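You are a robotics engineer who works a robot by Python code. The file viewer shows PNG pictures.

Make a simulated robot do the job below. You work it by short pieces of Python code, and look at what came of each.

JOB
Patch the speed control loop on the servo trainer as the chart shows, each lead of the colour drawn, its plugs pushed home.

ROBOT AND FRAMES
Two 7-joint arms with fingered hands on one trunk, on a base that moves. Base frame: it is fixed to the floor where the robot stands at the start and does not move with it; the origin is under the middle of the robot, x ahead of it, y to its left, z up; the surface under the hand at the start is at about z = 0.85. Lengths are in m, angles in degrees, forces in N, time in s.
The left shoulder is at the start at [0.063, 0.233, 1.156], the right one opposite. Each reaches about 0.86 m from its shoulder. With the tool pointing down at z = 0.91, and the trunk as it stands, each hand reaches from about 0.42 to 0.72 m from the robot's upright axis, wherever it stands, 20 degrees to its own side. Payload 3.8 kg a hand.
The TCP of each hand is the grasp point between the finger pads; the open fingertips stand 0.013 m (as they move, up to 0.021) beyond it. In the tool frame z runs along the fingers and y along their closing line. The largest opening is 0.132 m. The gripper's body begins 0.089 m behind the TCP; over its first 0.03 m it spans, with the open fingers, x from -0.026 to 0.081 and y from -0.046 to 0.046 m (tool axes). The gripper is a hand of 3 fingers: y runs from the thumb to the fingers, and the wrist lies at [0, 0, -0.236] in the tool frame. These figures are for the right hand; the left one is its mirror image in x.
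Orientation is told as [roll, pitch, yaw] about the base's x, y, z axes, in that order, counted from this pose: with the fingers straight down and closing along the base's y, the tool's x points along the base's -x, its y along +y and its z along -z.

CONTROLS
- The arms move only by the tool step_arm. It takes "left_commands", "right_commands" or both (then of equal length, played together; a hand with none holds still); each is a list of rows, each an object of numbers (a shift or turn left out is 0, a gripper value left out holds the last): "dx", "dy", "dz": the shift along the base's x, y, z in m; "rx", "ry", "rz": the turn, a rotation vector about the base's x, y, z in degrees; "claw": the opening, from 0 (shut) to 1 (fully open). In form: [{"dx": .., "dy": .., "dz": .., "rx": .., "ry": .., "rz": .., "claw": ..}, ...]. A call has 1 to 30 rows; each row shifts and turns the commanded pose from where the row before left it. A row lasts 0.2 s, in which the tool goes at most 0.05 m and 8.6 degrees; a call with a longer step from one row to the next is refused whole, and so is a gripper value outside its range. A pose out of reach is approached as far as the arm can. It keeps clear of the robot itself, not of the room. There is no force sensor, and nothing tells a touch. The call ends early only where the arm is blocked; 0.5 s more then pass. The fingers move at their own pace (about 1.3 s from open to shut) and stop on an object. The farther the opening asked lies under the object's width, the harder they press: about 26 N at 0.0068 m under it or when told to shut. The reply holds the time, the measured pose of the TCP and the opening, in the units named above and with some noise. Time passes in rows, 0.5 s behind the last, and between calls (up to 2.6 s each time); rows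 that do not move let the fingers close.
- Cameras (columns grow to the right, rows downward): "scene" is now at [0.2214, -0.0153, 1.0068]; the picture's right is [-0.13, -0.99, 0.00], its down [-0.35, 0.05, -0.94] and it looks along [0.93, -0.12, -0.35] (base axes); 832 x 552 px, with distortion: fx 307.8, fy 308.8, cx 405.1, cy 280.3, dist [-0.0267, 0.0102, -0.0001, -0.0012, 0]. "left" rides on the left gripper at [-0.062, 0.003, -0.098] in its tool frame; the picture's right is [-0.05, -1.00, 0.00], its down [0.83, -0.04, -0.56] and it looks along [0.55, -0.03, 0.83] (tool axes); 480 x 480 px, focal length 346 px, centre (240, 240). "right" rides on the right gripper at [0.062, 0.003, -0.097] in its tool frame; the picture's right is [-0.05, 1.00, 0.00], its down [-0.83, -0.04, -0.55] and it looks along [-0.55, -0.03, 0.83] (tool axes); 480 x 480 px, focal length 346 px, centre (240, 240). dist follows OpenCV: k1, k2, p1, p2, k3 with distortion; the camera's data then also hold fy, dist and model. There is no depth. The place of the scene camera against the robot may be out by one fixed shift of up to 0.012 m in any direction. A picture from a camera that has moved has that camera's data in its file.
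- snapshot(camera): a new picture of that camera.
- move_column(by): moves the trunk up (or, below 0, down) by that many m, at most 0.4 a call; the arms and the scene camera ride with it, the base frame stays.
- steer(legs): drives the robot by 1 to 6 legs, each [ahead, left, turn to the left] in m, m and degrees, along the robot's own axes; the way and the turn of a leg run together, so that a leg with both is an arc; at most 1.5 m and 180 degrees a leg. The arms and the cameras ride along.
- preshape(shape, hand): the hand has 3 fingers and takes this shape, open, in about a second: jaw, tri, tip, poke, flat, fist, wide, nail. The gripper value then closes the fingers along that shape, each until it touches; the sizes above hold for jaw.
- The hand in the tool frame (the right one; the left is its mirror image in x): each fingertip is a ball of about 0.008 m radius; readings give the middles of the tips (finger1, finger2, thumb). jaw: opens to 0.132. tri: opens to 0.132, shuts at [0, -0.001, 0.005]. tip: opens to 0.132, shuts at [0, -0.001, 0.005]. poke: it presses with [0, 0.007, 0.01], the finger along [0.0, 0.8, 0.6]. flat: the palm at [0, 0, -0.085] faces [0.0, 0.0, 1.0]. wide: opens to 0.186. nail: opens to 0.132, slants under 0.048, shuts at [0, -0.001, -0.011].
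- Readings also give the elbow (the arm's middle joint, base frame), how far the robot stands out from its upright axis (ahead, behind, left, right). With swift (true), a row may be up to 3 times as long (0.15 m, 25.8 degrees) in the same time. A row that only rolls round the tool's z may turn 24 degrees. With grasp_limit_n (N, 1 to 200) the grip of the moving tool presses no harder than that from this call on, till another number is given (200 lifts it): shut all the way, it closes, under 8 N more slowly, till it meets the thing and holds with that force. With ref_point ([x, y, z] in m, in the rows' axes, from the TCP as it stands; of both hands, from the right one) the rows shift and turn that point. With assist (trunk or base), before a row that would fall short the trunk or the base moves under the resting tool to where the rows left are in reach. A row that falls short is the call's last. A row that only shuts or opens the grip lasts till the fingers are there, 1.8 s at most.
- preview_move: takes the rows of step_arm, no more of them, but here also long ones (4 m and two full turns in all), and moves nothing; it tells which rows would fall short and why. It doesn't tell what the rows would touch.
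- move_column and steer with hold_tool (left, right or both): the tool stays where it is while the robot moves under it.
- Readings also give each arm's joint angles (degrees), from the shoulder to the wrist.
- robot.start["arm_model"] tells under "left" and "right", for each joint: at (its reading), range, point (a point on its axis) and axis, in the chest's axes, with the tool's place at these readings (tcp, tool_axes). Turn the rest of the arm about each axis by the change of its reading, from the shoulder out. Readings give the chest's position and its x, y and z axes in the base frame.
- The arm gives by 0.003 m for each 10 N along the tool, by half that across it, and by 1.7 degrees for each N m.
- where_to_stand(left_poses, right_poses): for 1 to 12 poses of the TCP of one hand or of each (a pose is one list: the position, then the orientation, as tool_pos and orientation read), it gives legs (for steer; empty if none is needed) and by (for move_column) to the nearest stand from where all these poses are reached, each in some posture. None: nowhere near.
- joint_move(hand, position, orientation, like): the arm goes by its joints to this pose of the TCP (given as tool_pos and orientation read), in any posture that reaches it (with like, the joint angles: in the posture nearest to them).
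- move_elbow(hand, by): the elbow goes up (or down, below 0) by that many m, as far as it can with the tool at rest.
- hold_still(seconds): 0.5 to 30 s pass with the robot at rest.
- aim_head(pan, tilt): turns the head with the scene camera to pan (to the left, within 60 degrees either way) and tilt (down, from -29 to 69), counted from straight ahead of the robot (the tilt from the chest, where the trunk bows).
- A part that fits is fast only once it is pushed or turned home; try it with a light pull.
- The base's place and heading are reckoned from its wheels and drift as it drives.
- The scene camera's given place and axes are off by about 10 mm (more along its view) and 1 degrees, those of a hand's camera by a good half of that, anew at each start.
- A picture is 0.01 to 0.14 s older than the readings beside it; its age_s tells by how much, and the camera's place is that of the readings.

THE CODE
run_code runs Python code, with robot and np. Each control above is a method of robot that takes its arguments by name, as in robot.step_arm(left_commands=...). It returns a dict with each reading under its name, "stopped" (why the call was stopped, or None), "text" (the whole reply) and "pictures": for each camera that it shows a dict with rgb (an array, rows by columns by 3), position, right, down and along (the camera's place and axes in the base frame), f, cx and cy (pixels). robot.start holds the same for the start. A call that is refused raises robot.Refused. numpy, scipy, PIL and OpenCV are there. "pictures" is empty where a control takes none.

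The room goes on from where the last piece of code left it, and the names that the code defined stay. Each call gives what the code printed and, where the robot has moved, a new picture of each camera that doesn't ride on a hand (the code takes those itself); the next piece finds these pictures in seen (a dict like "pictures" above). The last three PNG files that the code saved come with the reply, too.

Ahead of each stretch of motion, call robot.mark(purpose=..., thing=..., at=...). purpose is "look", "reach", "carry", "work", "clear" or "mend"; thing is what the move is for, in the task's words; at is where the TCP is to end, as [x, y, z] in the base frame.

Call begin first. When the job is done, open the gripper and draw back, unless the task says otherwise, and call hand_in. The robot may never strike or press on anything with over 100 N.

Request:
begin()

```text
The code runs in /workdir/runs/start0.
time: 0.0
left_tool_pos: [0.3699, -0.0323, 1.172]
left_orientation: [0.0, 0.0, 0.0]
left_width: 0.1319
left_shape: jaw
left_fingertips: [[-0.0131, 0.0746, 0.0051], [0.0116, 0.0735, 0.0046], [-0.0003, -0.0751, 0.0041]]
left_joint angles: [127.8, 34.5, -55.5, 90.7, -65.9, 111.4, 3.1]
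left_elbow: [0.3602, 0.2442, 1.2889]
right_tool_pos: [0.3729, -0.5055, 1.1365]
right_orientation: [0.0, -0.1, 0.0]
right_width: 0.1317
right_shape: jaw
right_fingertips: [[0.0121, 0.0737, 0.0052], [-0.0119, 0.0744, 0.0048], [0.0002, -0.0743, 0.0043]]
right_joint angles: [28.7, 112.1, 12.2, 89.0, -67.8, 110.7, 102.0]
right_elbow: [0.0979, -0.5351, 1.256]
trunk travel left (down, up): [-0.434, 0.048]
robot x, y, heading: [0.0009, -0.0034, -0.1]
stands out: [0.458, 0.28, 0.313, 0.603]
chest position: [0.0176, 0.0005, 1.1376]
chest axes: [[0.9487, 0.0, -0.3161], [0.0, 1.0, 0.0], [0.3161, 0.0, 0.9487]]
head pan, tilt: [-7.4, 20.8]
at 0 s; pictures: scene
```

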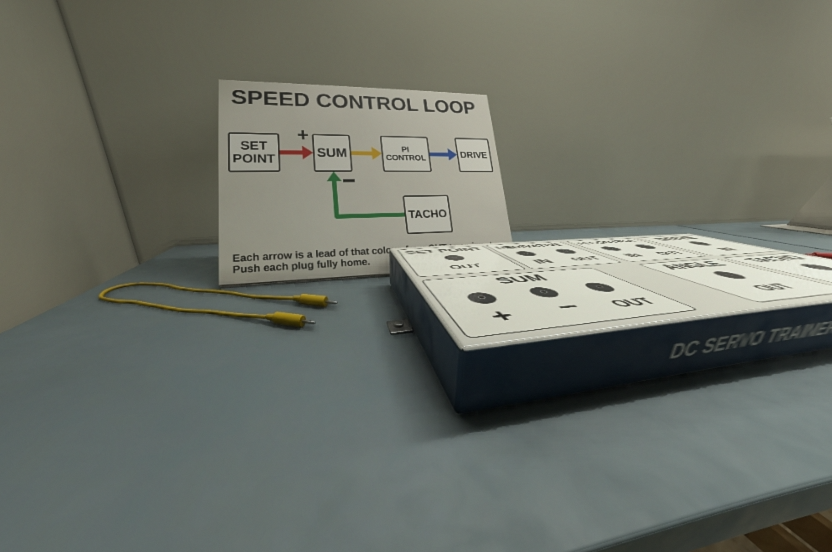

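```python
import numpy as np, cv2, json
from PIL import Image
print({k:(v if k not in('pictures','text') else None) for k,v in robot.start.items()})
def save(p,name,scale=1):
    im=Image.fromarray(p['rgb'])
    if scale!=1: im=im.resize((int(im.width*scale),int(im.height*scale)),Image.LANCZOS)
    im.save(name)
for c in ['left','right','scene']:
    r=robot.snapshot(camera=c)
    p=r['pictures'][c]
    print(c,{k:v for k,v in p.items() if k!='rgb'})
    save(p,c+'0.png',2)
    globals()['p0_'+c]=p
print(r.keys())
```

```text
{'stopped': None, 'text': None, 'time': 0.0, 'left_tool_pos': [0.3699, -0.0323, 1.172], 'left_orientation': [0.0, 0.0, 0.0], 'left_width': 0.1319, 'left_shape': 'jaw', 'left_fingertips': [[-0.0131, 0.0746, 0.0051], [0.0116, 0.0735, 0.0046], [-0.0003, -0.0751, 0.0041]], 'left_joint angles': [127.8, 34.5, -55.5, 90.7, -65.9, 111.4, 3.1], 'left_elbow': [0.3602, 0.2442, 1.2889], 'right_tool_pos': [0.3729, -0.5055, 1.1365], 'right_orientation': [0.0, -0.1, 0.0], 'right_width': 0.1317, 'right_shape': 'jaw', 'right_fingertips': [[0.0121, 0.0737, 0.0052], [-0.0119, 0.0744, 0.0048], [0.0002, -0.0743, 0.0043]], 'right_joint angles': [28.7, 112.1, 12.2, 89.0, -67.8, 110.7, 102.0], 'right_elbow': [0.0979, -0.5351, 1.256], 'trunk travel left (down, up)': [-0.434, 0.048], 'robot x, y, heading': [0.0009, -0.0034, -0.1], 'stands out': [0.458, 0.28, 0.313, 0.603], 'chest position': [0.0176, 0.0005, 1.1376], 'chest axes': [[0.9487, 0.0, -0.3161], [0.0, 1.0, 0.0], [0.3161, 0.0, 0.9487]], 'head pan, tilt': [-7.4, 20.8], 'pictures': None, 'arm_model': {'left': {'at': [127.8, 34.48, -55.53, 90.74, -65.91, 111.35, 3.12], 'range': [[-66.0, 170.0], [-23.0, 147.0], [-147.0, 147.0], [2.0, 144.0], [-164.0, 164.0], [-115.0, 115.0], [-172.0, 172.0]], 'point': [[0.02, 0.1739, 0.0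], [0.0361, 0.2332, 0.0314], [0.1091, 0.2439, 0.094], [0.2748, 0.2415, 0.25], [0.2815, 0.1559, 0.3007], [0.2486, -0.0323, 0.3674], [0.2659, -0.0323, 0.3152]], 'axis': [[0.0, -0.9553, -0.2955], [-0.6129, -0.2335, 0.7548], [-0.7544, -0.1111, -0.6469], [0.6383, -0.3542, -0.6835], [0.163, 0.9299, -0.3297], [0.9474, -0.0541, 0.3156], [-0.316, 0.0002, 0.9487]], 'slides': [False, False, False, False, False, False, False], 'tcp': [0.3233, -0.0323, 0.1432], 'tool_axes': [[-0.9487, -0.0002, -0.316], [-0.0001, 1.0, -0.0003], [0.316, -0.0002, -0.9487]]}, 'right': {'at': [28.72, 112.08, 12.18, 88.98, -67.76, 110.75, 101.99], 'range': [[-66.0, 170.0], [-23.0, 147.0], [-147.0, 147.0], [2.0, 144.0], [-164.0, 164.0], [-115.0, 115.0], [-172.0, 172.0]], 'point': [[0.02, -0.1739, 0.0], [0.0298, -0.2422, 0.0024], [0.0258, -0.3321, 0.0378], [0.039, -0.5357, 0.1387], [0.1093, -0.5448, 0.2088], [0.2621, -0.5056, 0.3355], [0.2796, -0.5056, 0.2833]], 'axis': [[0.0, -0.9553, 0.2955], [-0.8769, -0.142, -0.4591], [-0.041, -0.9297, 0.3659], [-0.6531, 0.3021, 0.6944], [0.7553, 0.1939, 0.626], [-0.1967, 0.9783, -0.0656], [0.317, 0.0001, -0.9484]], 'slides': [False, False, False, False, False, False, False], 'tcp': [0.337, -0.5056, 0.1113], 'tool_axes': [[-0.9484, 0.0004, -0.317], [0.0004, 1.0, 0.0003], [0.317, 0.0001, -0.9484]]}}}
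left {'position': array([ 0.4333, -0.028 ,  1.2682]), 'right': array([ 0.0534, -0.9985,  0.001 ]), 'down': array([-0.83  , -0.0439,  0.5561]), 'along': array([-0.5554, -0.0305, -0.8311]), 'f': 346.0, 'cx': 240.0, 'cy': 240.0, 'age_s': 0.093}
right {'position': array([ 0.311 , -0.5023,  1.2337]), 'right': array([ 0.0528,  0.9986, -0.    ]), 'down': array([ 0.8302, -0.0438,  0.5558]), 'along': array([ 0.5551, -0.0294, -0.8313]), 'f': 346.0, 'cx': 240.0, 'cy': 240.0, 'age_s': 0.062}
scene {'position': array([ 0.2214, -0.0153,  1.0068]), 'right': array([-0.1294, -0.9916,  0.    ]), 'down': array([-0.3517,  0.0459, -0.935 ]), 'along': array([ 0.9271, -0.121 , -0.3547]), 'f': 307.8, 'cx': 405.1, 'cy': 280.3, 'fy': 308.8, 'dist': array([-0.0267,  0.0102, -0.0001, -0.0012,  0.    ]), 'model': 'radial', 'age_s': 0.069}
dict_keys(['stopped', 'text', 'taken', 'pictures'])
at 0 s; pictures: left0.png, right0.png, scene0.png
```

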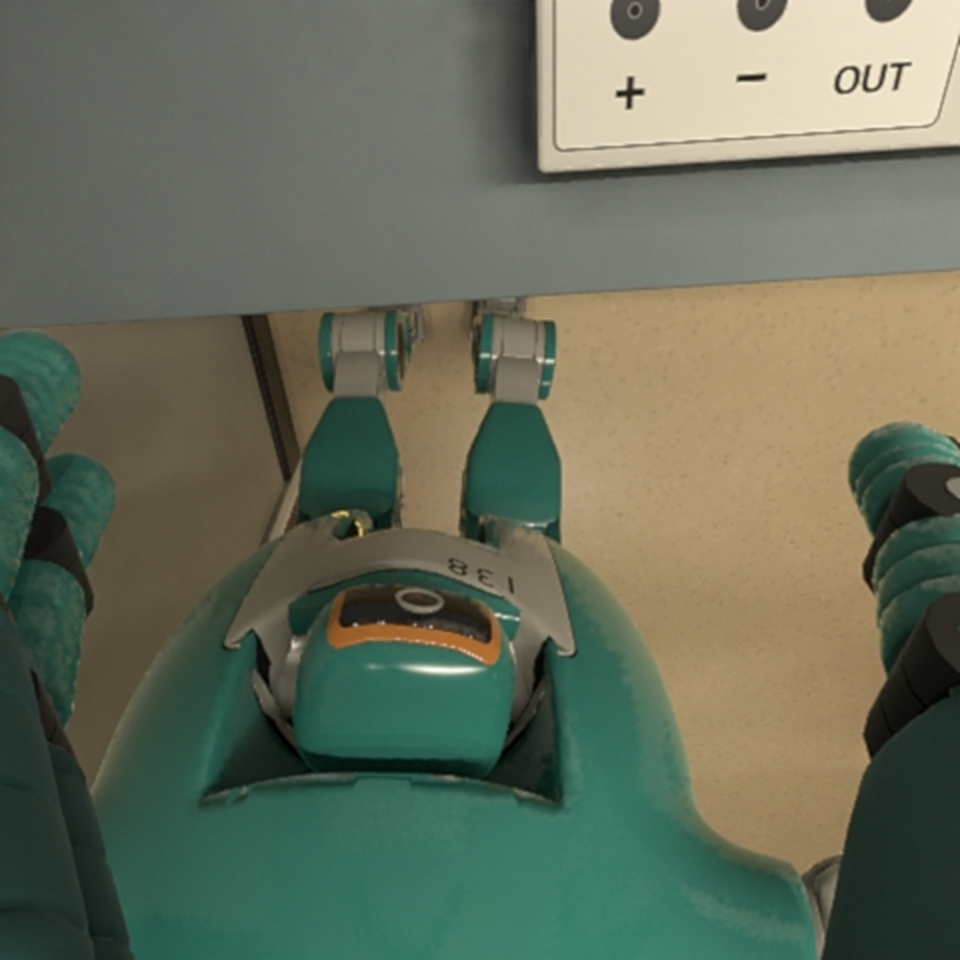

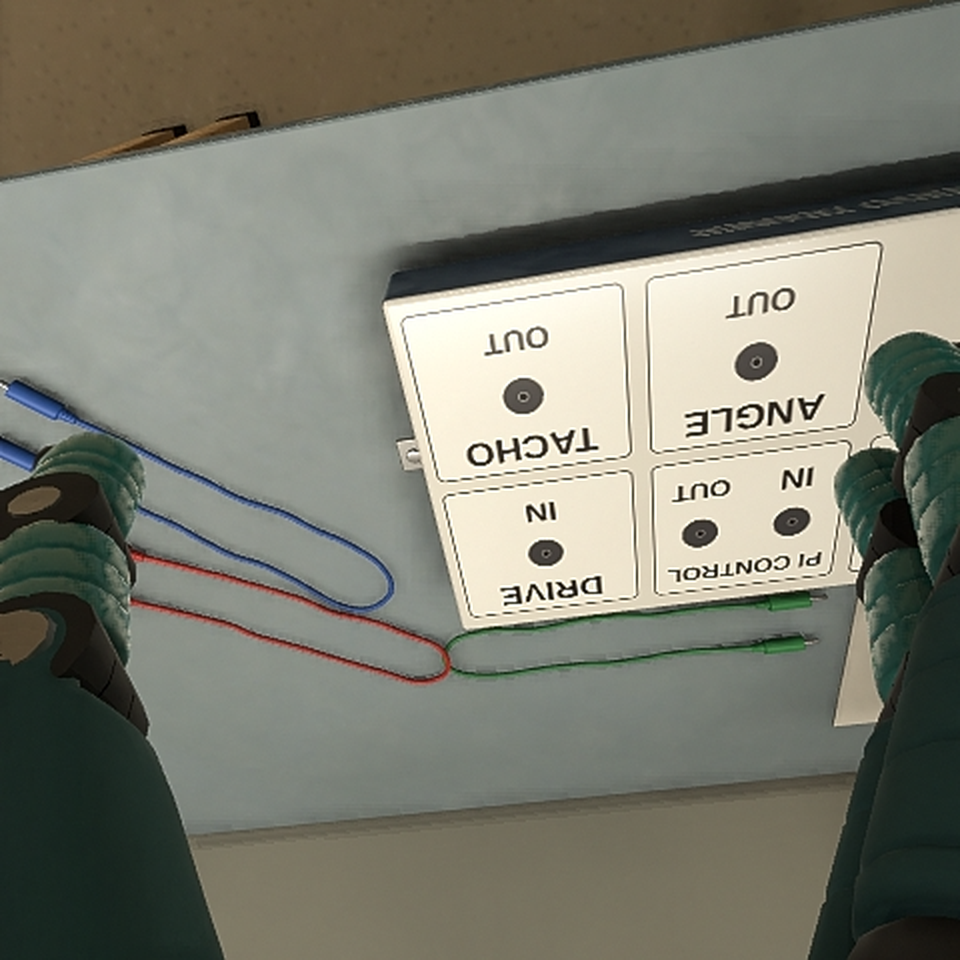

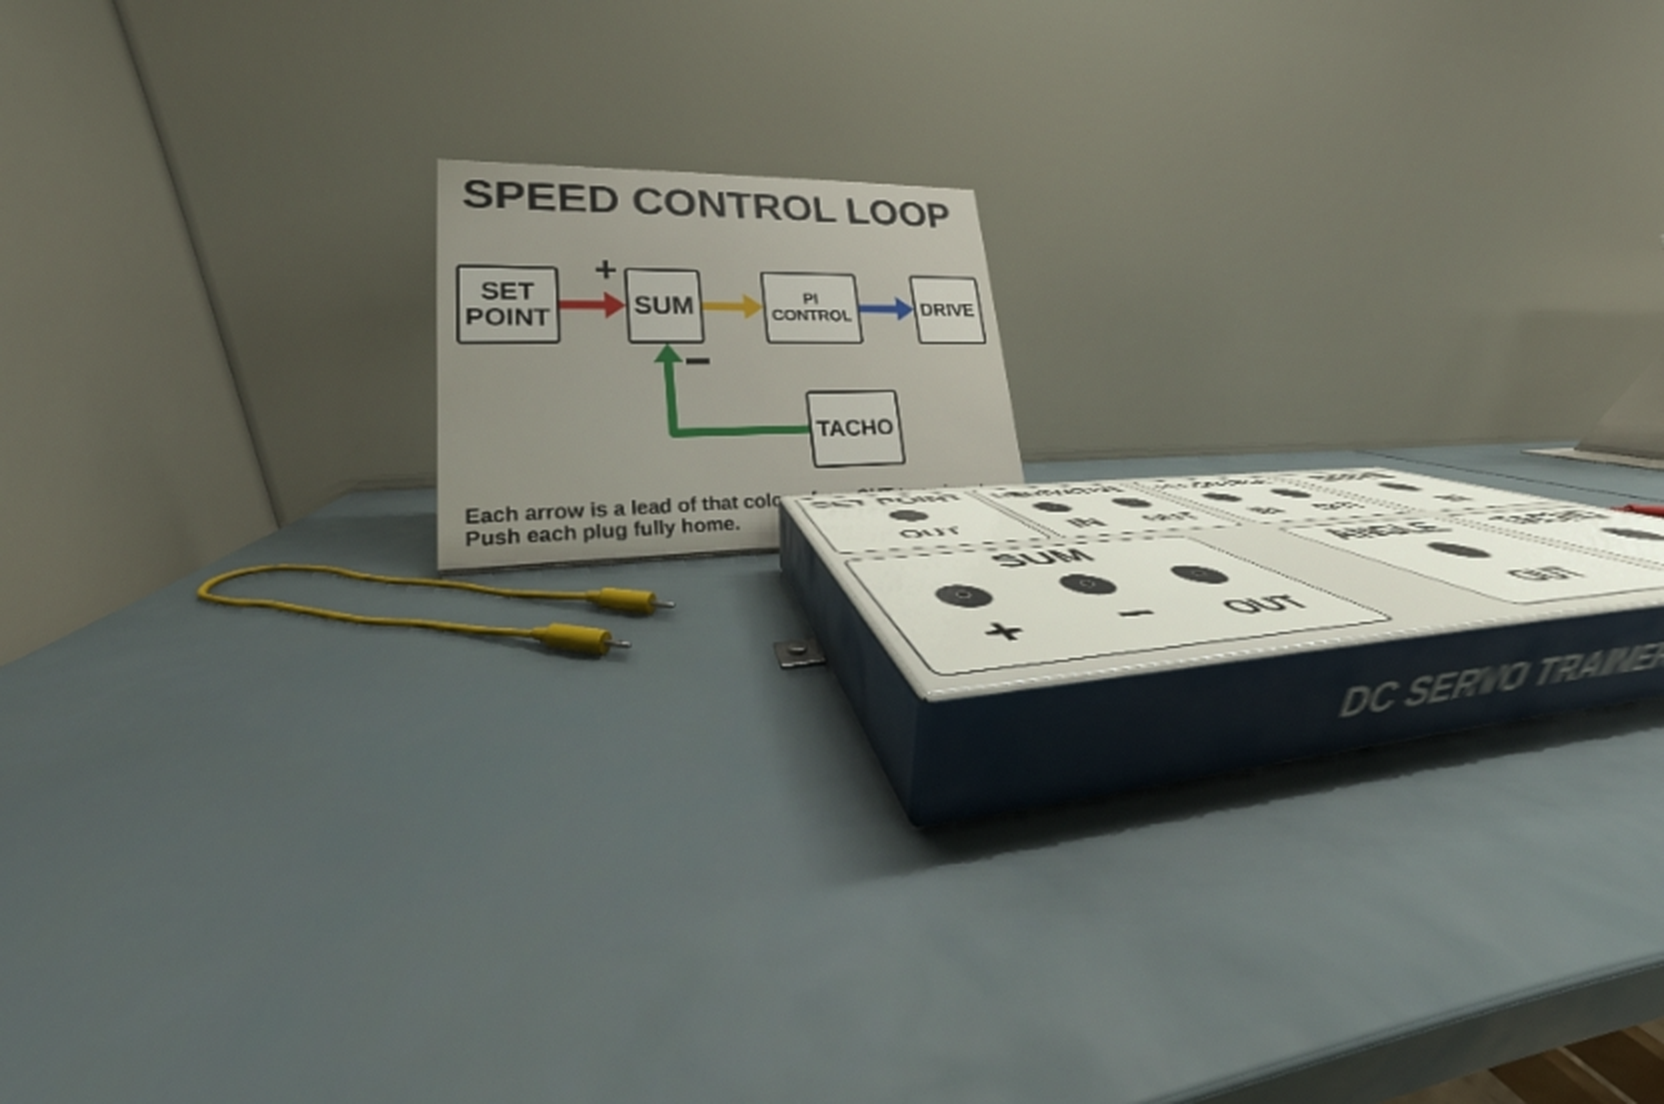

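```python
from scipy.spatial.transform import Rotation as Rot
np.set_printoptions(precision=4,suppress=True,linewidth=160)
def Kd(p):
    K=np.array([[p['f'],0,p['cx']],[0,p.get('fy',p['f']),p['cy']],[0,0,1.]])
    return K,np.array(p.get('dist',np.zeros(5)),float)
def camR(p):
    M=np.array([p['right'],p['down'],p['along']]).T
    U,S,Vt=np.linalg.svd(M); return U@Vt
def ray(p,uv):
    K,d=Kd(p)
    n=cv2.undistortPoints(np.array([[uv]],float),K,d)[0,0]
    v=camR(p)@np.array([n[0],n[1],1]); return v/np.linalg.norm(v)
def onz(p,uv,z):
    v=ray(p,uv); o=np.array(p['position']); return o+v*(z-o[2])/v[2]
def proj(p,X):
    K,d=Kd(p); X=np.atleast_2d(X).astype(float)
    Xc=(X-np.array(p['position']))@camR(p)
    return cv2.projectPoints(Xc,np.zeros(3),np.zeros(3),K,d)[0][:,0]
def tri(obs):
    A=np.zeros((3,3));b=np.zeros(3)
    for p,uv in obs:
        v=ray(p,uv);M=np.eye(3)-np.outer(v,v);A+=M;b+=M@np.array(p['position'])
    X=np.linalg.solve(A,b)
    return X,[proj(p,X)[0]-np.array(uv) for p,uv in obs]
S,L,R_=p0_scene,p0_left,p0_right
print('sum+',tri([(S,(481.5,297.5)),(L,(317,5))]))
print('corner',tri([(S,(461,349)),(L,(269.5,86))]))
print('angle',tri([(S,(729.5,275)),(R_,(378,180.5))]))
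print('pi in',tri([(S,(610,248.5)),(R_,(396,260.5))]))
print('pi out',tri([(S,(646,246.5)),(R_,(350,266.5))]))
print('drive',tri([(S,(700,243)),(R_,(273,276))]))
z=0.90
for n,uv in dict(tacho=(261.5,198),angle=(378,180.5),piin=(396,260.5),piout=(350,266.5),drive=(273,276),c1=(192,150),c2=(233,314)).items(): print(n,onz(R_,uv,z))
for n,uv in dict(g1=(395,301),g2=(392,322),gl=(225,328),b1=(17,199),b2=(5,225),bl=(197,293),rl=(224,330),r1=(67,277),r2=(66,300),chart=(417,362),edge1=(0,90),edge2=(460,4),back1=(100,418),back2=(420,388)).items(): print(n,onz(R_,uv,.855))
for n,uv in dict(y1=(312,300),y2=(288,320),yl=(100,297),ch1=(220,285),ch2=(390,275),bc=(458,413)).items(): print(n,onz(S,uv,.855))
```

```text
sum+ (array([ 0.4377, -0.0999,  0.9061]), [array([-6.7524,  0.5112]), array([5.5105, 2.6607])])
corner (array([ 0.3711, -0.0641,  0.9048]), [array([-6.6215,  0.2709]), array([3.7138, 1.3833])])
angle (array([ 0.4613, -0.3709,  0.9066]), [array([-2.486 , -1.8402]), array([-1.0277, -2.2585])])
pi in (array([ 0.5693, -0.3303,  0.9049]), [array([-0.1468, -0.1803]), array([-0.1403, -0.2122])])
pi out (array([ 0.5726, -0.3853,  0.9063]), [array([-1.0043, -1.1016]), array([-0.8035, -1.3868])])
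drive (array([ 0.5804, -0.4777,  0.9072]), [array([-1.742, -1.562]), array([-1.0748, -2.1822])])
tacho [ 0.4809 -0.4882  0.9   ]
angle [ 0.467  -0.3668  0.9   ]
piin [ 0.5735 -0.3275  0.9   ]
piout [ 0.5798 -0.3818  0.9   ]
drive [ 0.5899 -0.4758  0.9   ]
c1 [ 0.4245 -0.5558  0.9   ]
c2 [ 0.6536 -0.5299  0.9   ]
g1 [ 0.6854 -0.2904  0.855 ]
g2 [ 0.7305 -0.2864  0.855 ]
gl [ 0.7303 -0.5483  0.855 ]
b1 [ 0.4894 -0.7842  0.855 ]
b2 [ 0.5249 -0.8147  0.855 ]
bl [ 0.6539 -0.5836  0.855 ]
rl [ 0.7348 -0.5503  0.855 ]
r1 [ 0.6139 -0.764   0.855 ]
r2 [ 0.6575 -0.7801  0.855 ]
chart [ 0.8324 -0.2245  0.855 ]
edge1 [ 0.367  -0.7506  0.855 ]
edge2 [ 0.318  -0.3035  0.855 ]
back1 [ 0.9782 -0.819   0.855 ]
back2 [ 0.9092 -0.2016  0.855 ]
y1 [0.5671 0.0515 0.855 ]
y2 [0.5188 0.0688 0.855 ]
yl [0.6093 0.3127 0.855 ]
ch1 [0.6327 0.182  0.855 ]
ch2 [ 0.6425 -0.0481  0.855 ]
bc [ 0.372  -0.0699  0.855 ]
at 0 s; pictures: none, as the robot has not moved
```

```python
robot.mark(purpose="look",thing="the leads right of the servo trainer",at=[0.3729,-0.5055,1.1365])
r=robot.aim_head(pan=-45,tilt=21)
print(r['text'])
p1_scene=robot.snapshot(camera='scene')['pictures']['scene']
save(p1_scene,'s1.png',2)
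print({k:v for k,v in p1_scene.items() if k!='rgb'})
```

```text
time: 1.4
left_tool_pos: [0.3699, -0.0323, 1.172]
left_orientation: [0.0, 0.0, 0.0]
left_width: 0.1319
left_shape: jaw
left_fingertips: [[-0.0131, 0.0746, 0.0051], [0.0116, 0.0735, 0.0046], [-0.0003, -0.0751, 0.0041]]
left_joint angles: [127.8, 34.5, -55.5, 90.7, -65.9, 111.3, 3.1]
left_elbow: [0.3602, 0.2442, 1.2889]
right_tool_pos: [0.3729, -0.5055, 1.1365]
right_orientation: [0.0, -0.1, 0.0]
right_width: 0.1317
right_shape: jaw
right_fingertips: [[0.0121, 0.0737, 0.0052], [-0.0119, 0.0744, 0.0048], [0.0002, -0.0743, 0.0043]]
right_joint angles: [28.7, 112.1, 12.2, 89.0, -67.8, 110.7, 102.0]
right_elbow: [0.0979, -0.5351, 1.256]
trunk travel left (down, up): [-0.434, 0.048]
robot x, y, heading: [0.0009, -0.0034, -0.1]
stands out: [0.458, 0.28, 0.313, 0.603]
chest position: [0.0176, 0.0005, 1.1376]
chest axes: [[0.9487, 0.0, -0.3161], [0.0, 1.0, 0.0], [0.3161, 0.0, 0.9487]]
head pan, tilt: [-44.9, 21.0]
{'position': array([ 0.1878, -0.0835,  1.0064]), 'right': array([-0.7063, -0.7079,  0.    ]), 'down': array([-0.2533,  0.2527, -0.9338]), 'along': array([ 0.6611, -0.6595, -0.3578]), 'f': 307.8, 'cx': 405.1, 'cy': 280.3, 'fy': 308.8, 'dist': array([-0.0267,  0.0102, -0.0001, -0.0012,  0.    ]), 'model': 'radial', 'age_s': 0.08}
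at 1 s; pictures: scene, s1.png
```

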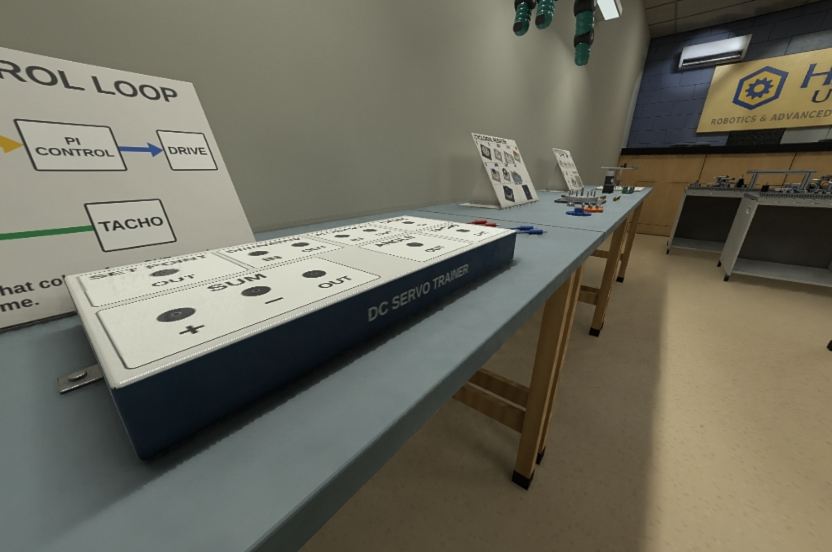

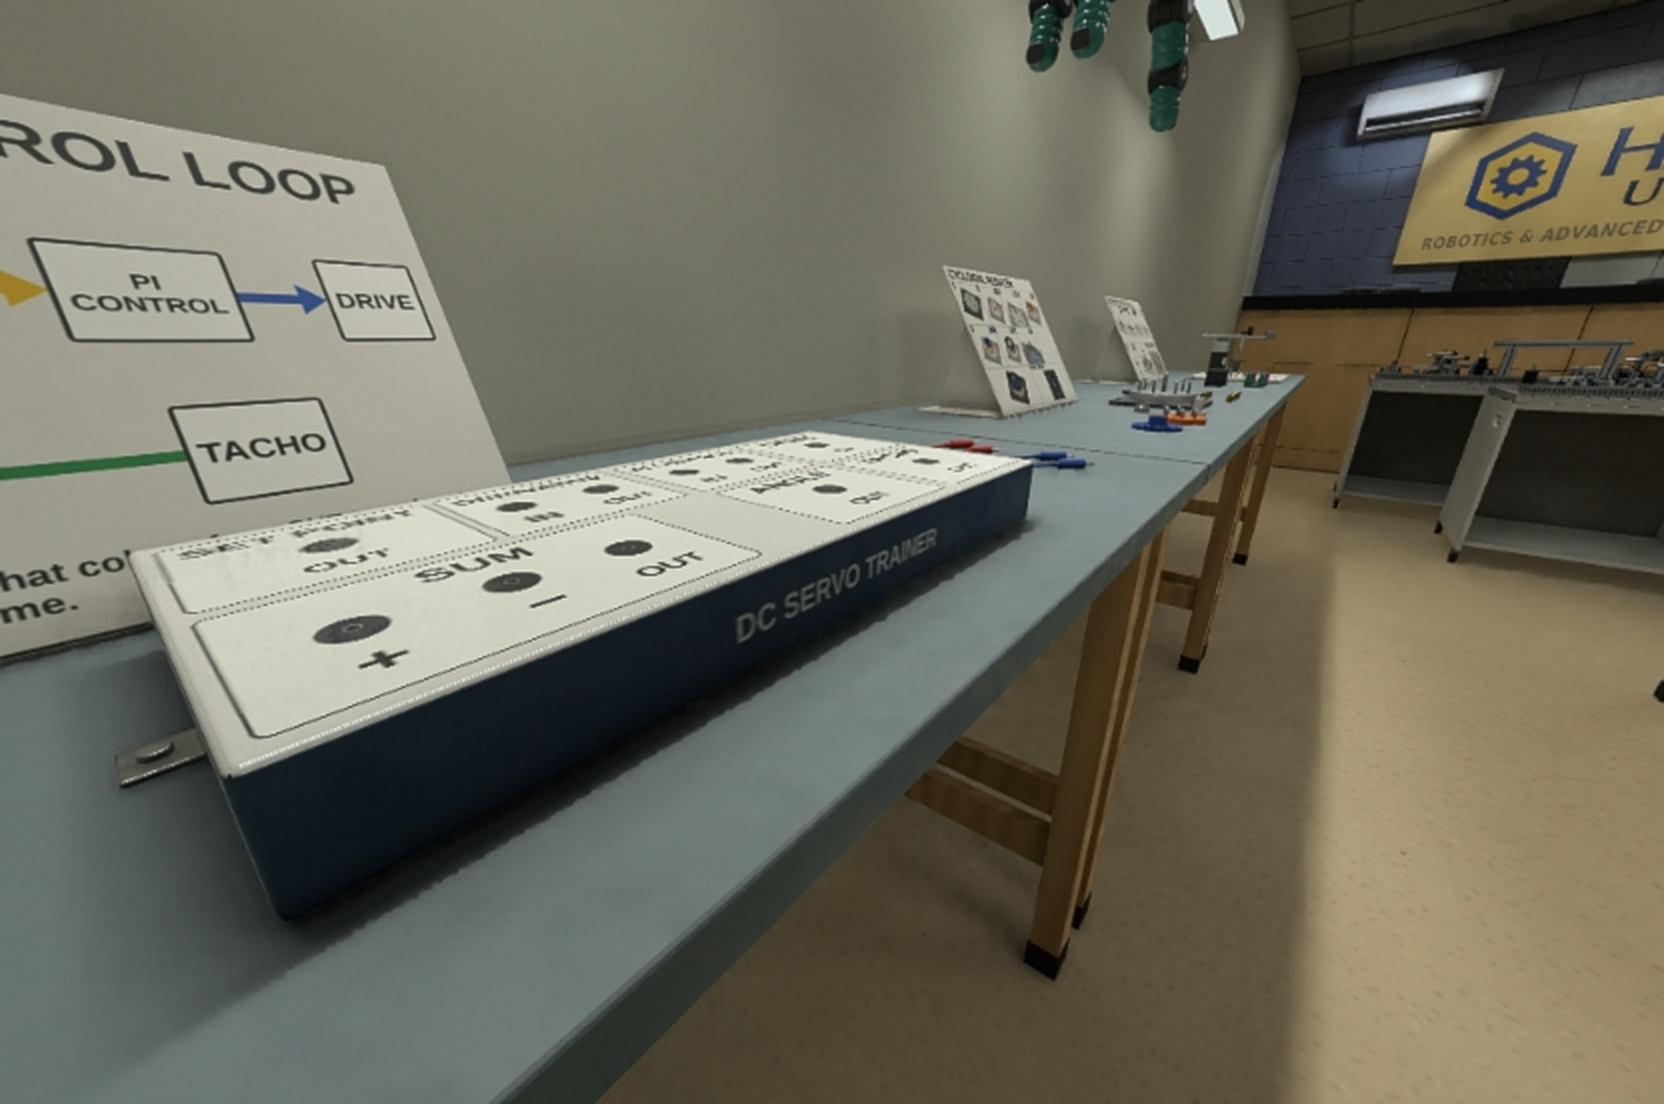

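```python
def crop(p,box,s,name=None,grid=0):
    x0,y0,x1,y1=[int(round(b)) for b in box]
    img=p['rgb'] if isinstance(p,dict) else p
    M=np.array([[s,0,(-x0+.5)*s-.5],[0,s,(-y0+.5)*s-.5]])
    im=cv2.warpAffine(np.ascontiguousarray(img),M,((x1-x0)*s,(y1-y0)*s),flags=cv2.INTER_CUBIC)
    im=np.clip(im,0,255).astype(np.uint8)
    if grid:
        for x in range((x0//grid+1)*grid,x1,grid):
            X=int((x-x0+.5)*s-.5); cv2.line(im,(X,0),(X,8),(255,0,255),1); cv2.putText(im,str(x),(X-12,20),0,.4,(255,0,255),1)
        for y in range((y0//grid+1)*grid,y1,grid):
            Y=int((y-y0+.5)*s-.5); cv2.line(im,(0,Y),(8,Y),(255,0,255),1); cv2.putText(im,str(y),(10,Y+4),0,.4,(255,0,255),1)
    if name: Image.fromarray(im).save(name)
    return im
def snap(c,n=4):
    ps=[robot.snapshot(camera=c)['pictures'][c] for i in range(n)]
    p=dict(ps[-1]); p['rgb']=np.mean([q['rgb'].astype(float) for q in ps],0).round().astype(np.uint8)
    for k in ['position','right','down','along']: p[k]=np.mean([q[k] for q in ps],0)
    return p
crop(p0_scene,(255,280,355,340),12,'a.png',10)
pr=snap('right',6); pl=snap('left',6)
a=crop(pr,(0,175,70,245),10,None,10); b=crop(pr,(355,275,425,345),10,None,10)
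Image.fromarray(np.hstack([a,b])).save('b.png')
a=crop(pr,(240,178,280,218),16,None,10); b=crop(p0_scene,(462,278,502,318),16,None,10)
Image.fromarray(np.hstack([a,b])).save('c.png')
print(robot.snapshot(camera='right')['text'])
```

```text
taken
at 1 s; pictures: a.png, b.png, c.png
```

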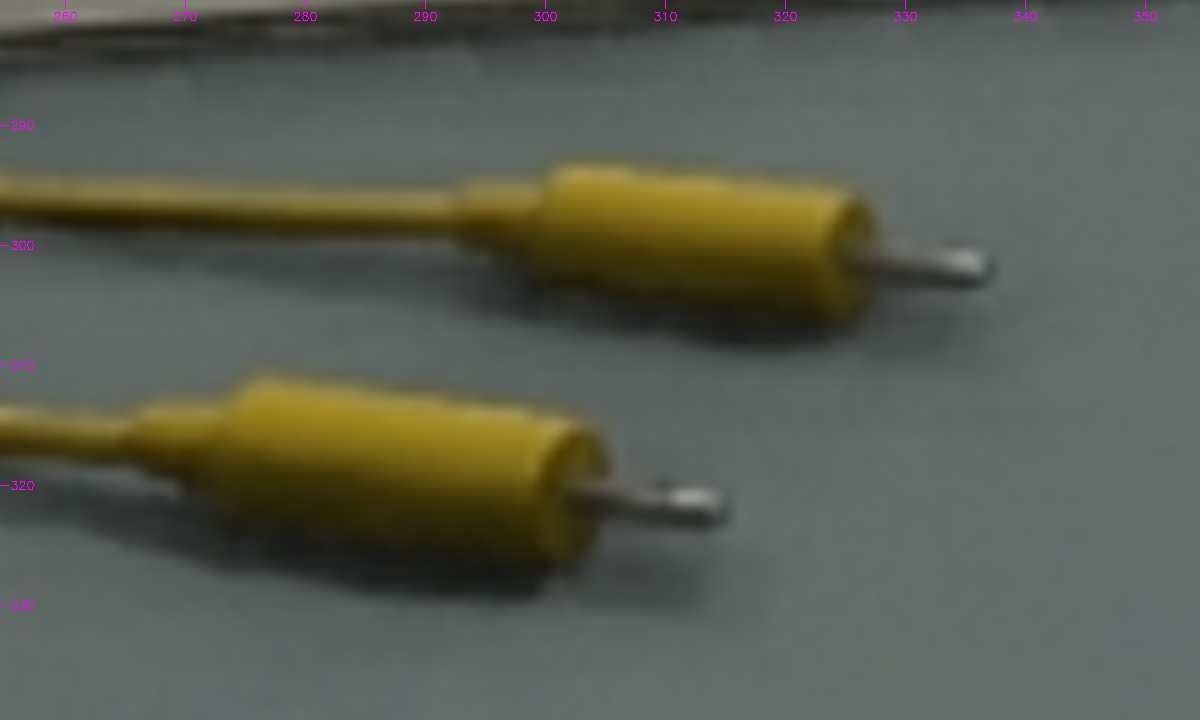

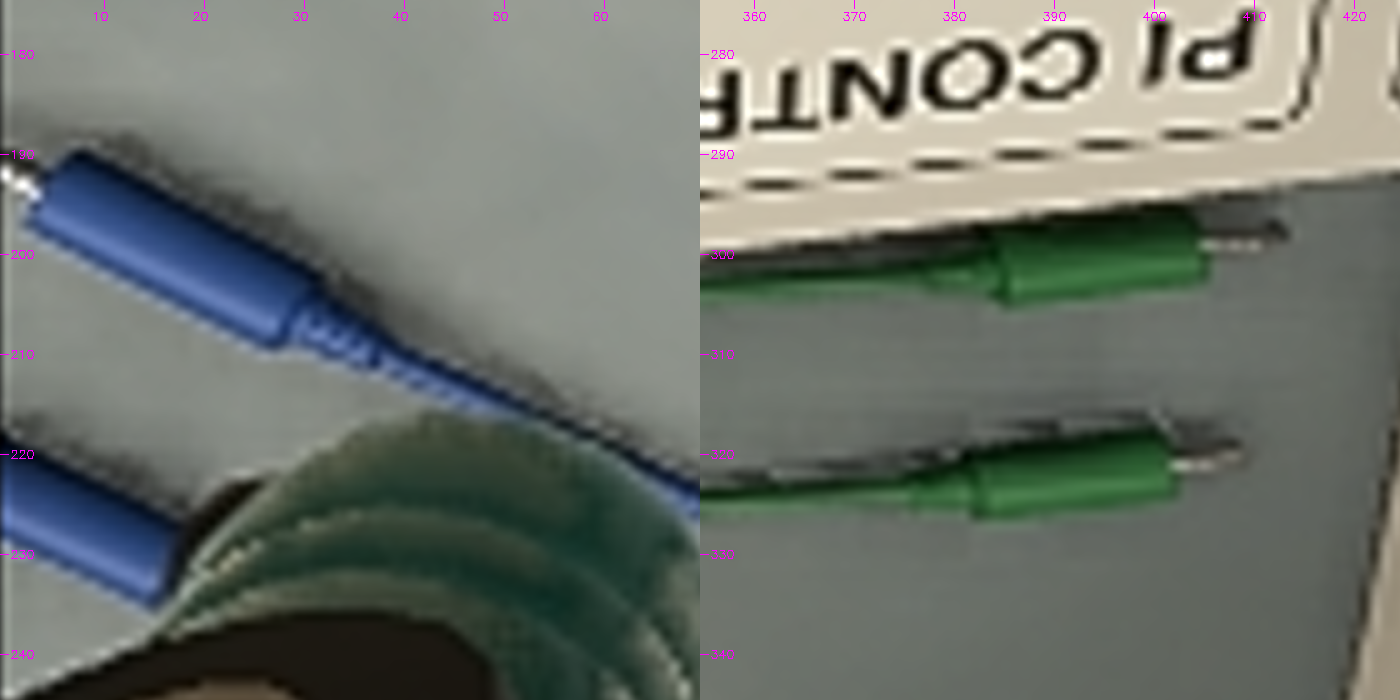

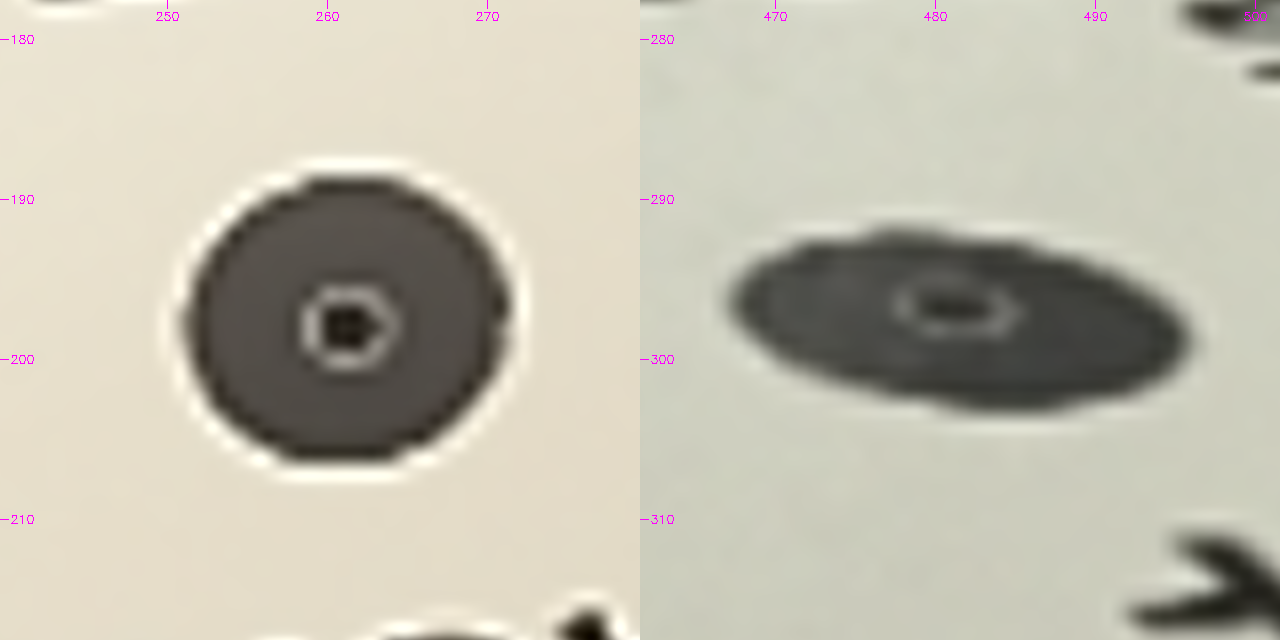

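```python
S0,S1=p0_scene,p1_scene
def topview(p,z,x0=.25,x1=1.0,y0=-1.0,y1=.45,res=.001):
    xs=np.arange(x1,x0,-res); ys=np.arange(y1,y0,-res)
    X,Y=np.meshgrid(xs,ys,indexing='ij')
    P=np.stack([X,Y,np.full_like(X,z)],-1).reshape(-1,3)
    K,d=Kd(p); Xc=(P-np.array(p['position']))@camR(p)
    ok=Xc[:,2]>.02; n=Xc[:,:2]/np.maximum(Xc[:,2:],.02); r2=(n**2).sum(1,keepdims=True)
    ok&=r2[:,0]<3.2
    nd=n*(1+d[0]*r2+d[1]*r2**2)
    nd[:,0]+=2*d[2]*n[:,0]*n[:,1]+d[3]*(r2[:,0]+2*n[:,0]**2); nd[:,1]+=d[2]*(r2[:,0]+2*n[:,1]**2)+2*d[3]*n[:,0]*n[:,1]
    u=nd[:,0]*K[0,0]+K[0,2]; v=nd[:,1]*K[1,1]+K[1,2]; u[~ok]=-9
    im=cv2.remap(p['rgb'],u.reshape(X.shape).astype(np.float32),v.reshape(X.shape).astype(np.float32),cv2.INTER_CUBIC)
    st=.1 if res>=.0008 else .05 if res>=.0004 else .02
    for x in np.arange(np.ceil(x0/st)*st,x1,st):
        r=int(round((x1-x)/res)); cv2.line(im,(0,r),(12,r),(255,0,255),1); cv2.putText(im,'%.2f'%x,(14,r+4),0,.4,(255,0,255),1)
        for y in np.arange(np.ceil(y0/st)*st,y1,st):
            c=int(round((y1-y)/res)); cv2.circle(im,(c,r),1,(255,0,255),-1)
    for y in np.arange(np.ceil(y0/st)*st,y1,st):
        c=int(round((y1-y)/res)); cv2.putText(im,'%.2f'%y,(c-15,12),0,.4,(255,0,255),1)
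    return im
Image.fromarray(np.vstack([topview(pr,.857),topview(S0,.857)])).save('a.png')
Image.fromarray(np.vstack([topview(S1,.905,.33,.7,-.6,0,.0005),topview(S0,.905,.33,.7,-.6,0,.0005)])).save('b.png')
print('chart top right',tri([(S0,(487,95)),(S1,(192.5,82.5))]))
print('drive box',tri([(S0,(492.5,171)),(S1,(217,169))]))
print('tacho box',tri([(S0,(452,231.5)),(S1,(176,241))]))
print('sum+',tri([(S0,(481.3,296.7)),(S1,(175.5,314))]))
print('setpoint',tri([(S0,(454,257.5)),(S1,(164,272.5))]))
print('corner top',tri([(S0,(461,349)),(S1,(113,389))]))
print('corner bottom',tri([(S0,(458,413)),(S1,(143,460))]))
print('screw',tri([(S0,(398,325)),(S1,(77,376))]))
```

```text
chart top right (array([ 0.822 , -0.2413,  1.124 ]), [array([ 0.1375, -1.2458]), array([0.2723, 1.4243])])
drive box (array([ 0.7374, -0.2292,  0.9969]), [array([ 0.0952, -0.7517]), array([0.1289, 0.825 ])])
tacho box (array([ 0.675 , -0.1471,  0.9106]), [array([ 0.0946, -0.7597]), array([0.1272, 0.8907])])
sum+ (array([ 0.4356, -0.1044,  0.9082]), [array([ 0.0346, -0.2604]), array([0.0301, 0.2978])])
setpoint (array([ 0.5496, -0.1146,  0.9071]), [array([ 0.0863, -0.6623]), array([0.1016, 0.7821])])
corner top (array([ 0.3687, -0.0673,  0.9063]), [array([ 0.0086, -0.0579]), array([-0.0002,  0.0724])])
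corner bottom (array([ 0.3652, -0.0674,  0.8622]), [array([ 0.0697, -0.4185]), array([-0.0432,  0.5313])])
screw (array([ 0.4822, -0.0427,  0.8626]), [array([ 0.2193, -1.0849]), array([-0.0567,  1.5018])])
at 1 s; pictures: a.png, b.png
```

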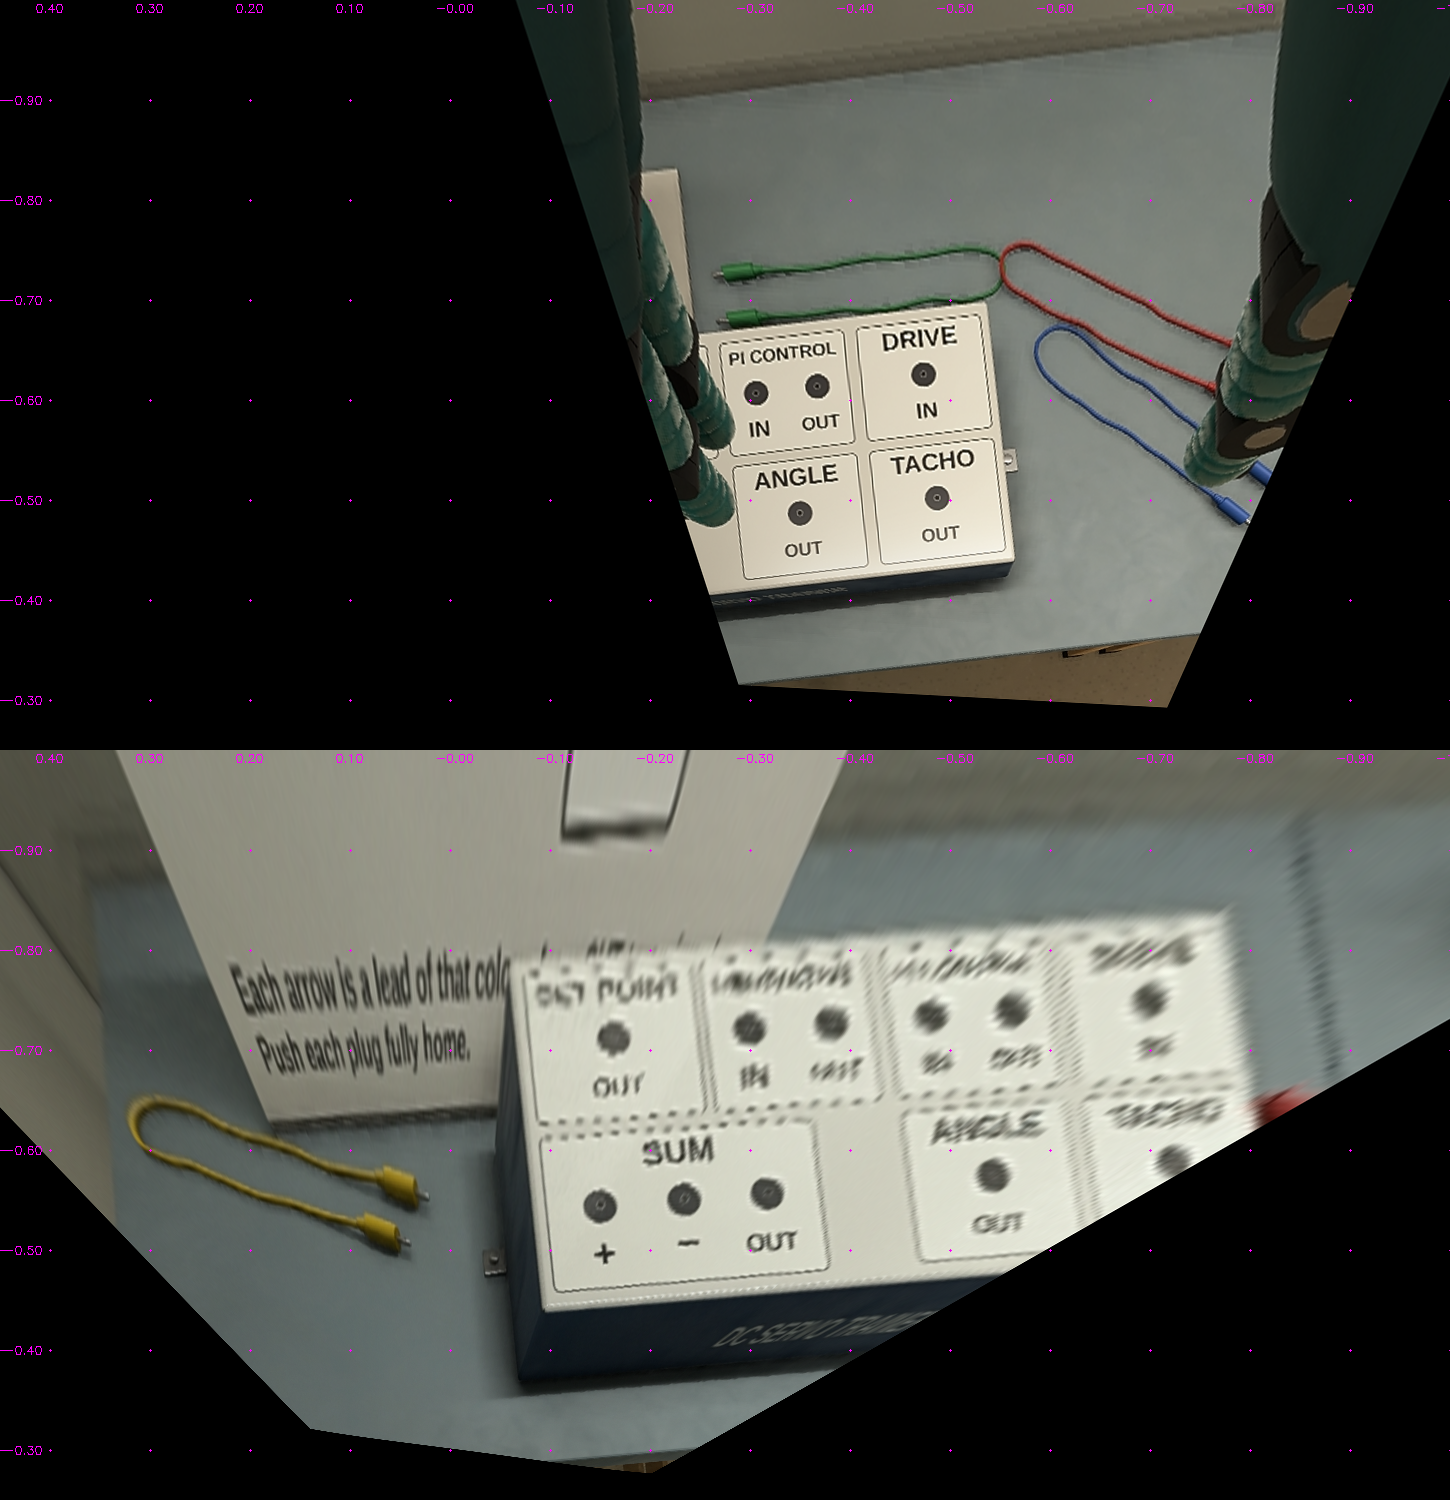

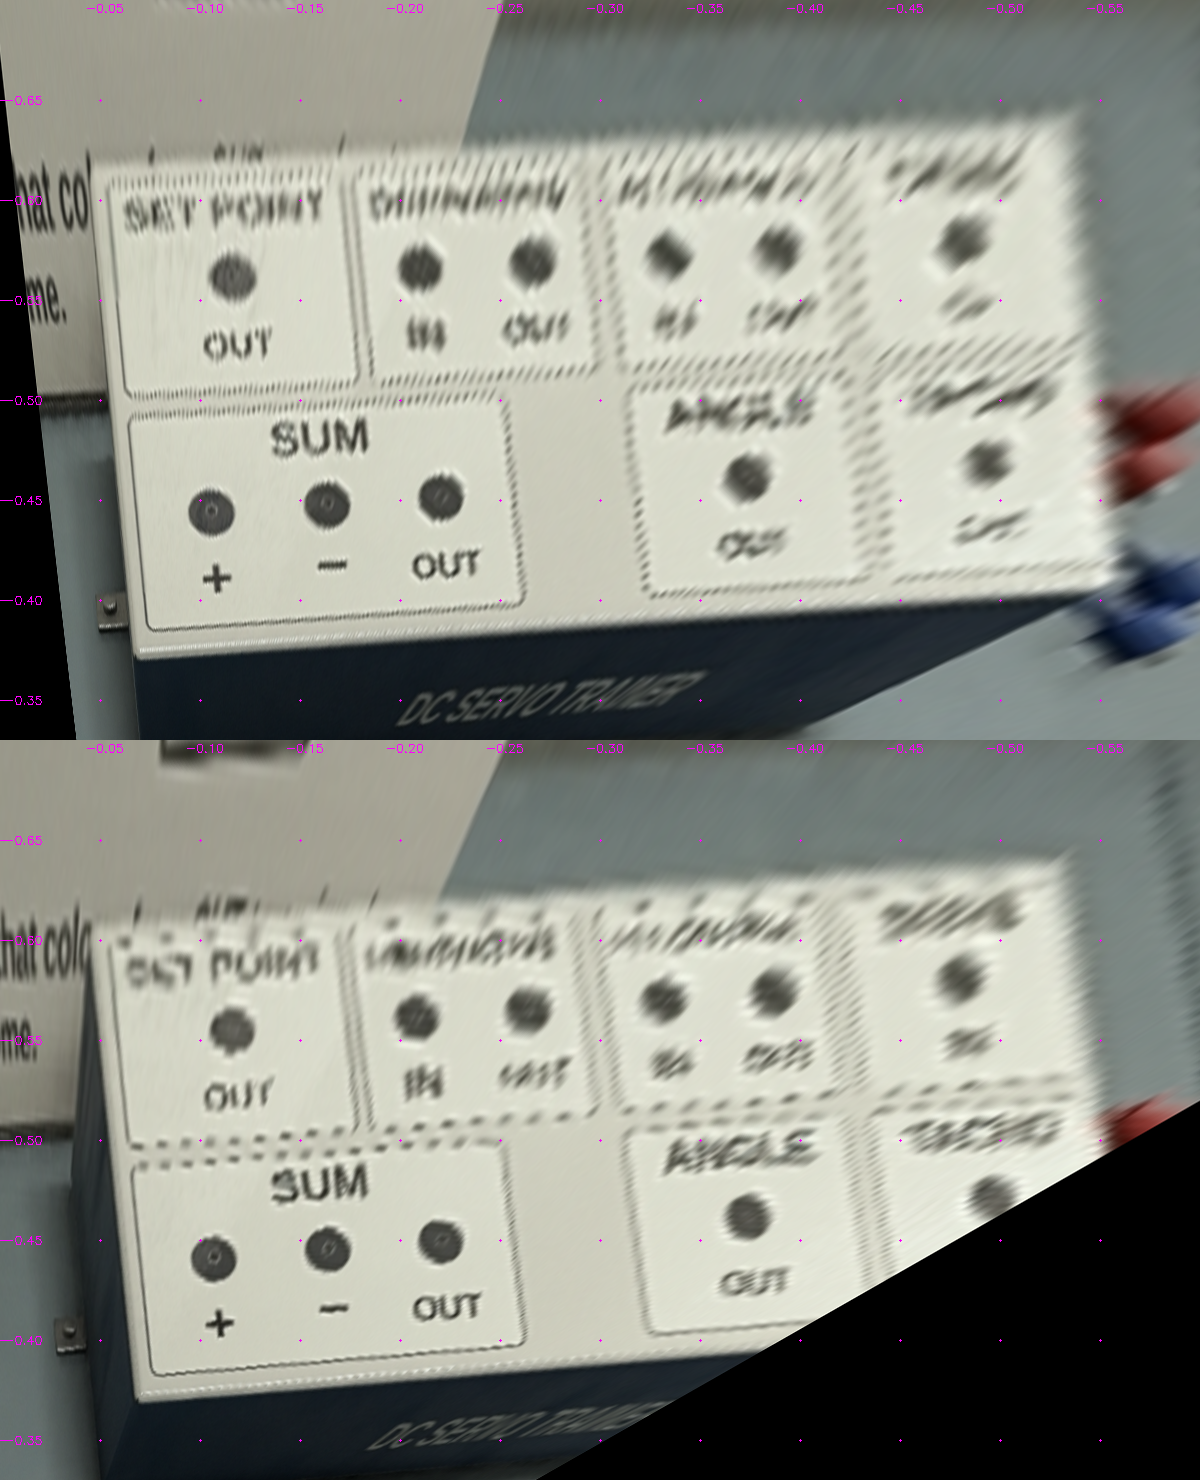

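```python
robot.mark(purpose="reach",thing="yellow lead's plug",at=[0.565,0.05,0.865])
r=robot.preshape(shape='tip',hand='left')
print(r['text'])
p=snap('left',2); save(p,'a.png',2)
```

```text
time: 2.3
left_tool_pos: [0.3699, -0.0324, 1.172]
left_orientation: [0.0, 0.0, 0.0]
left_width: 0.1319
left_shape: tip
left_fingertips: [[-0.0131, 0.0746, 0.0051], [0.0116, 0.0735, 0.0046], [-0.0003, -0.0751, 0.0041]]
left_joint angles: [127.8, 34.5, -55.5, 90.7, -65.9, 111.3, 3.1]
left_elbow: [0.3602, 0.2442, 1.2889]
right_tool_pos: [0.3729, -0.5055, 1.1365]
right_orientation: [0.0, -0.1, 0.0]
right_width: 0.1317
right_shape: jaw
right_fingertips: [[0.0121, 0.0737, 0.0052], [-0.0119, 0.0744, 0.0048], [0.0002, -0.0743, 0.0043]]
right_joint angles: [28.7, 112.1, 12.2, 89.0, -67.8, 110.7, 102.0]
right_elbow: [0.0979, -0.5351, 1.256]
trunk travel left (down, up): [-0.434, 0.048]
robot x, y, heading: [0.0009, -0.0034, -0.1]
stands out: [0.458, 0.28, 0.313, 0.603]
chest position: [0.0176, 0.0005, 1.1376]
chest axes: [[0.9487, 0.0, -0.3161], [0.0, 1.0, 0.0], [0.3161, 0.0, 0.9487]]
head pan, tilt: [-44.9, 21.0]
at 2 s; pictures: scene, a.png
```

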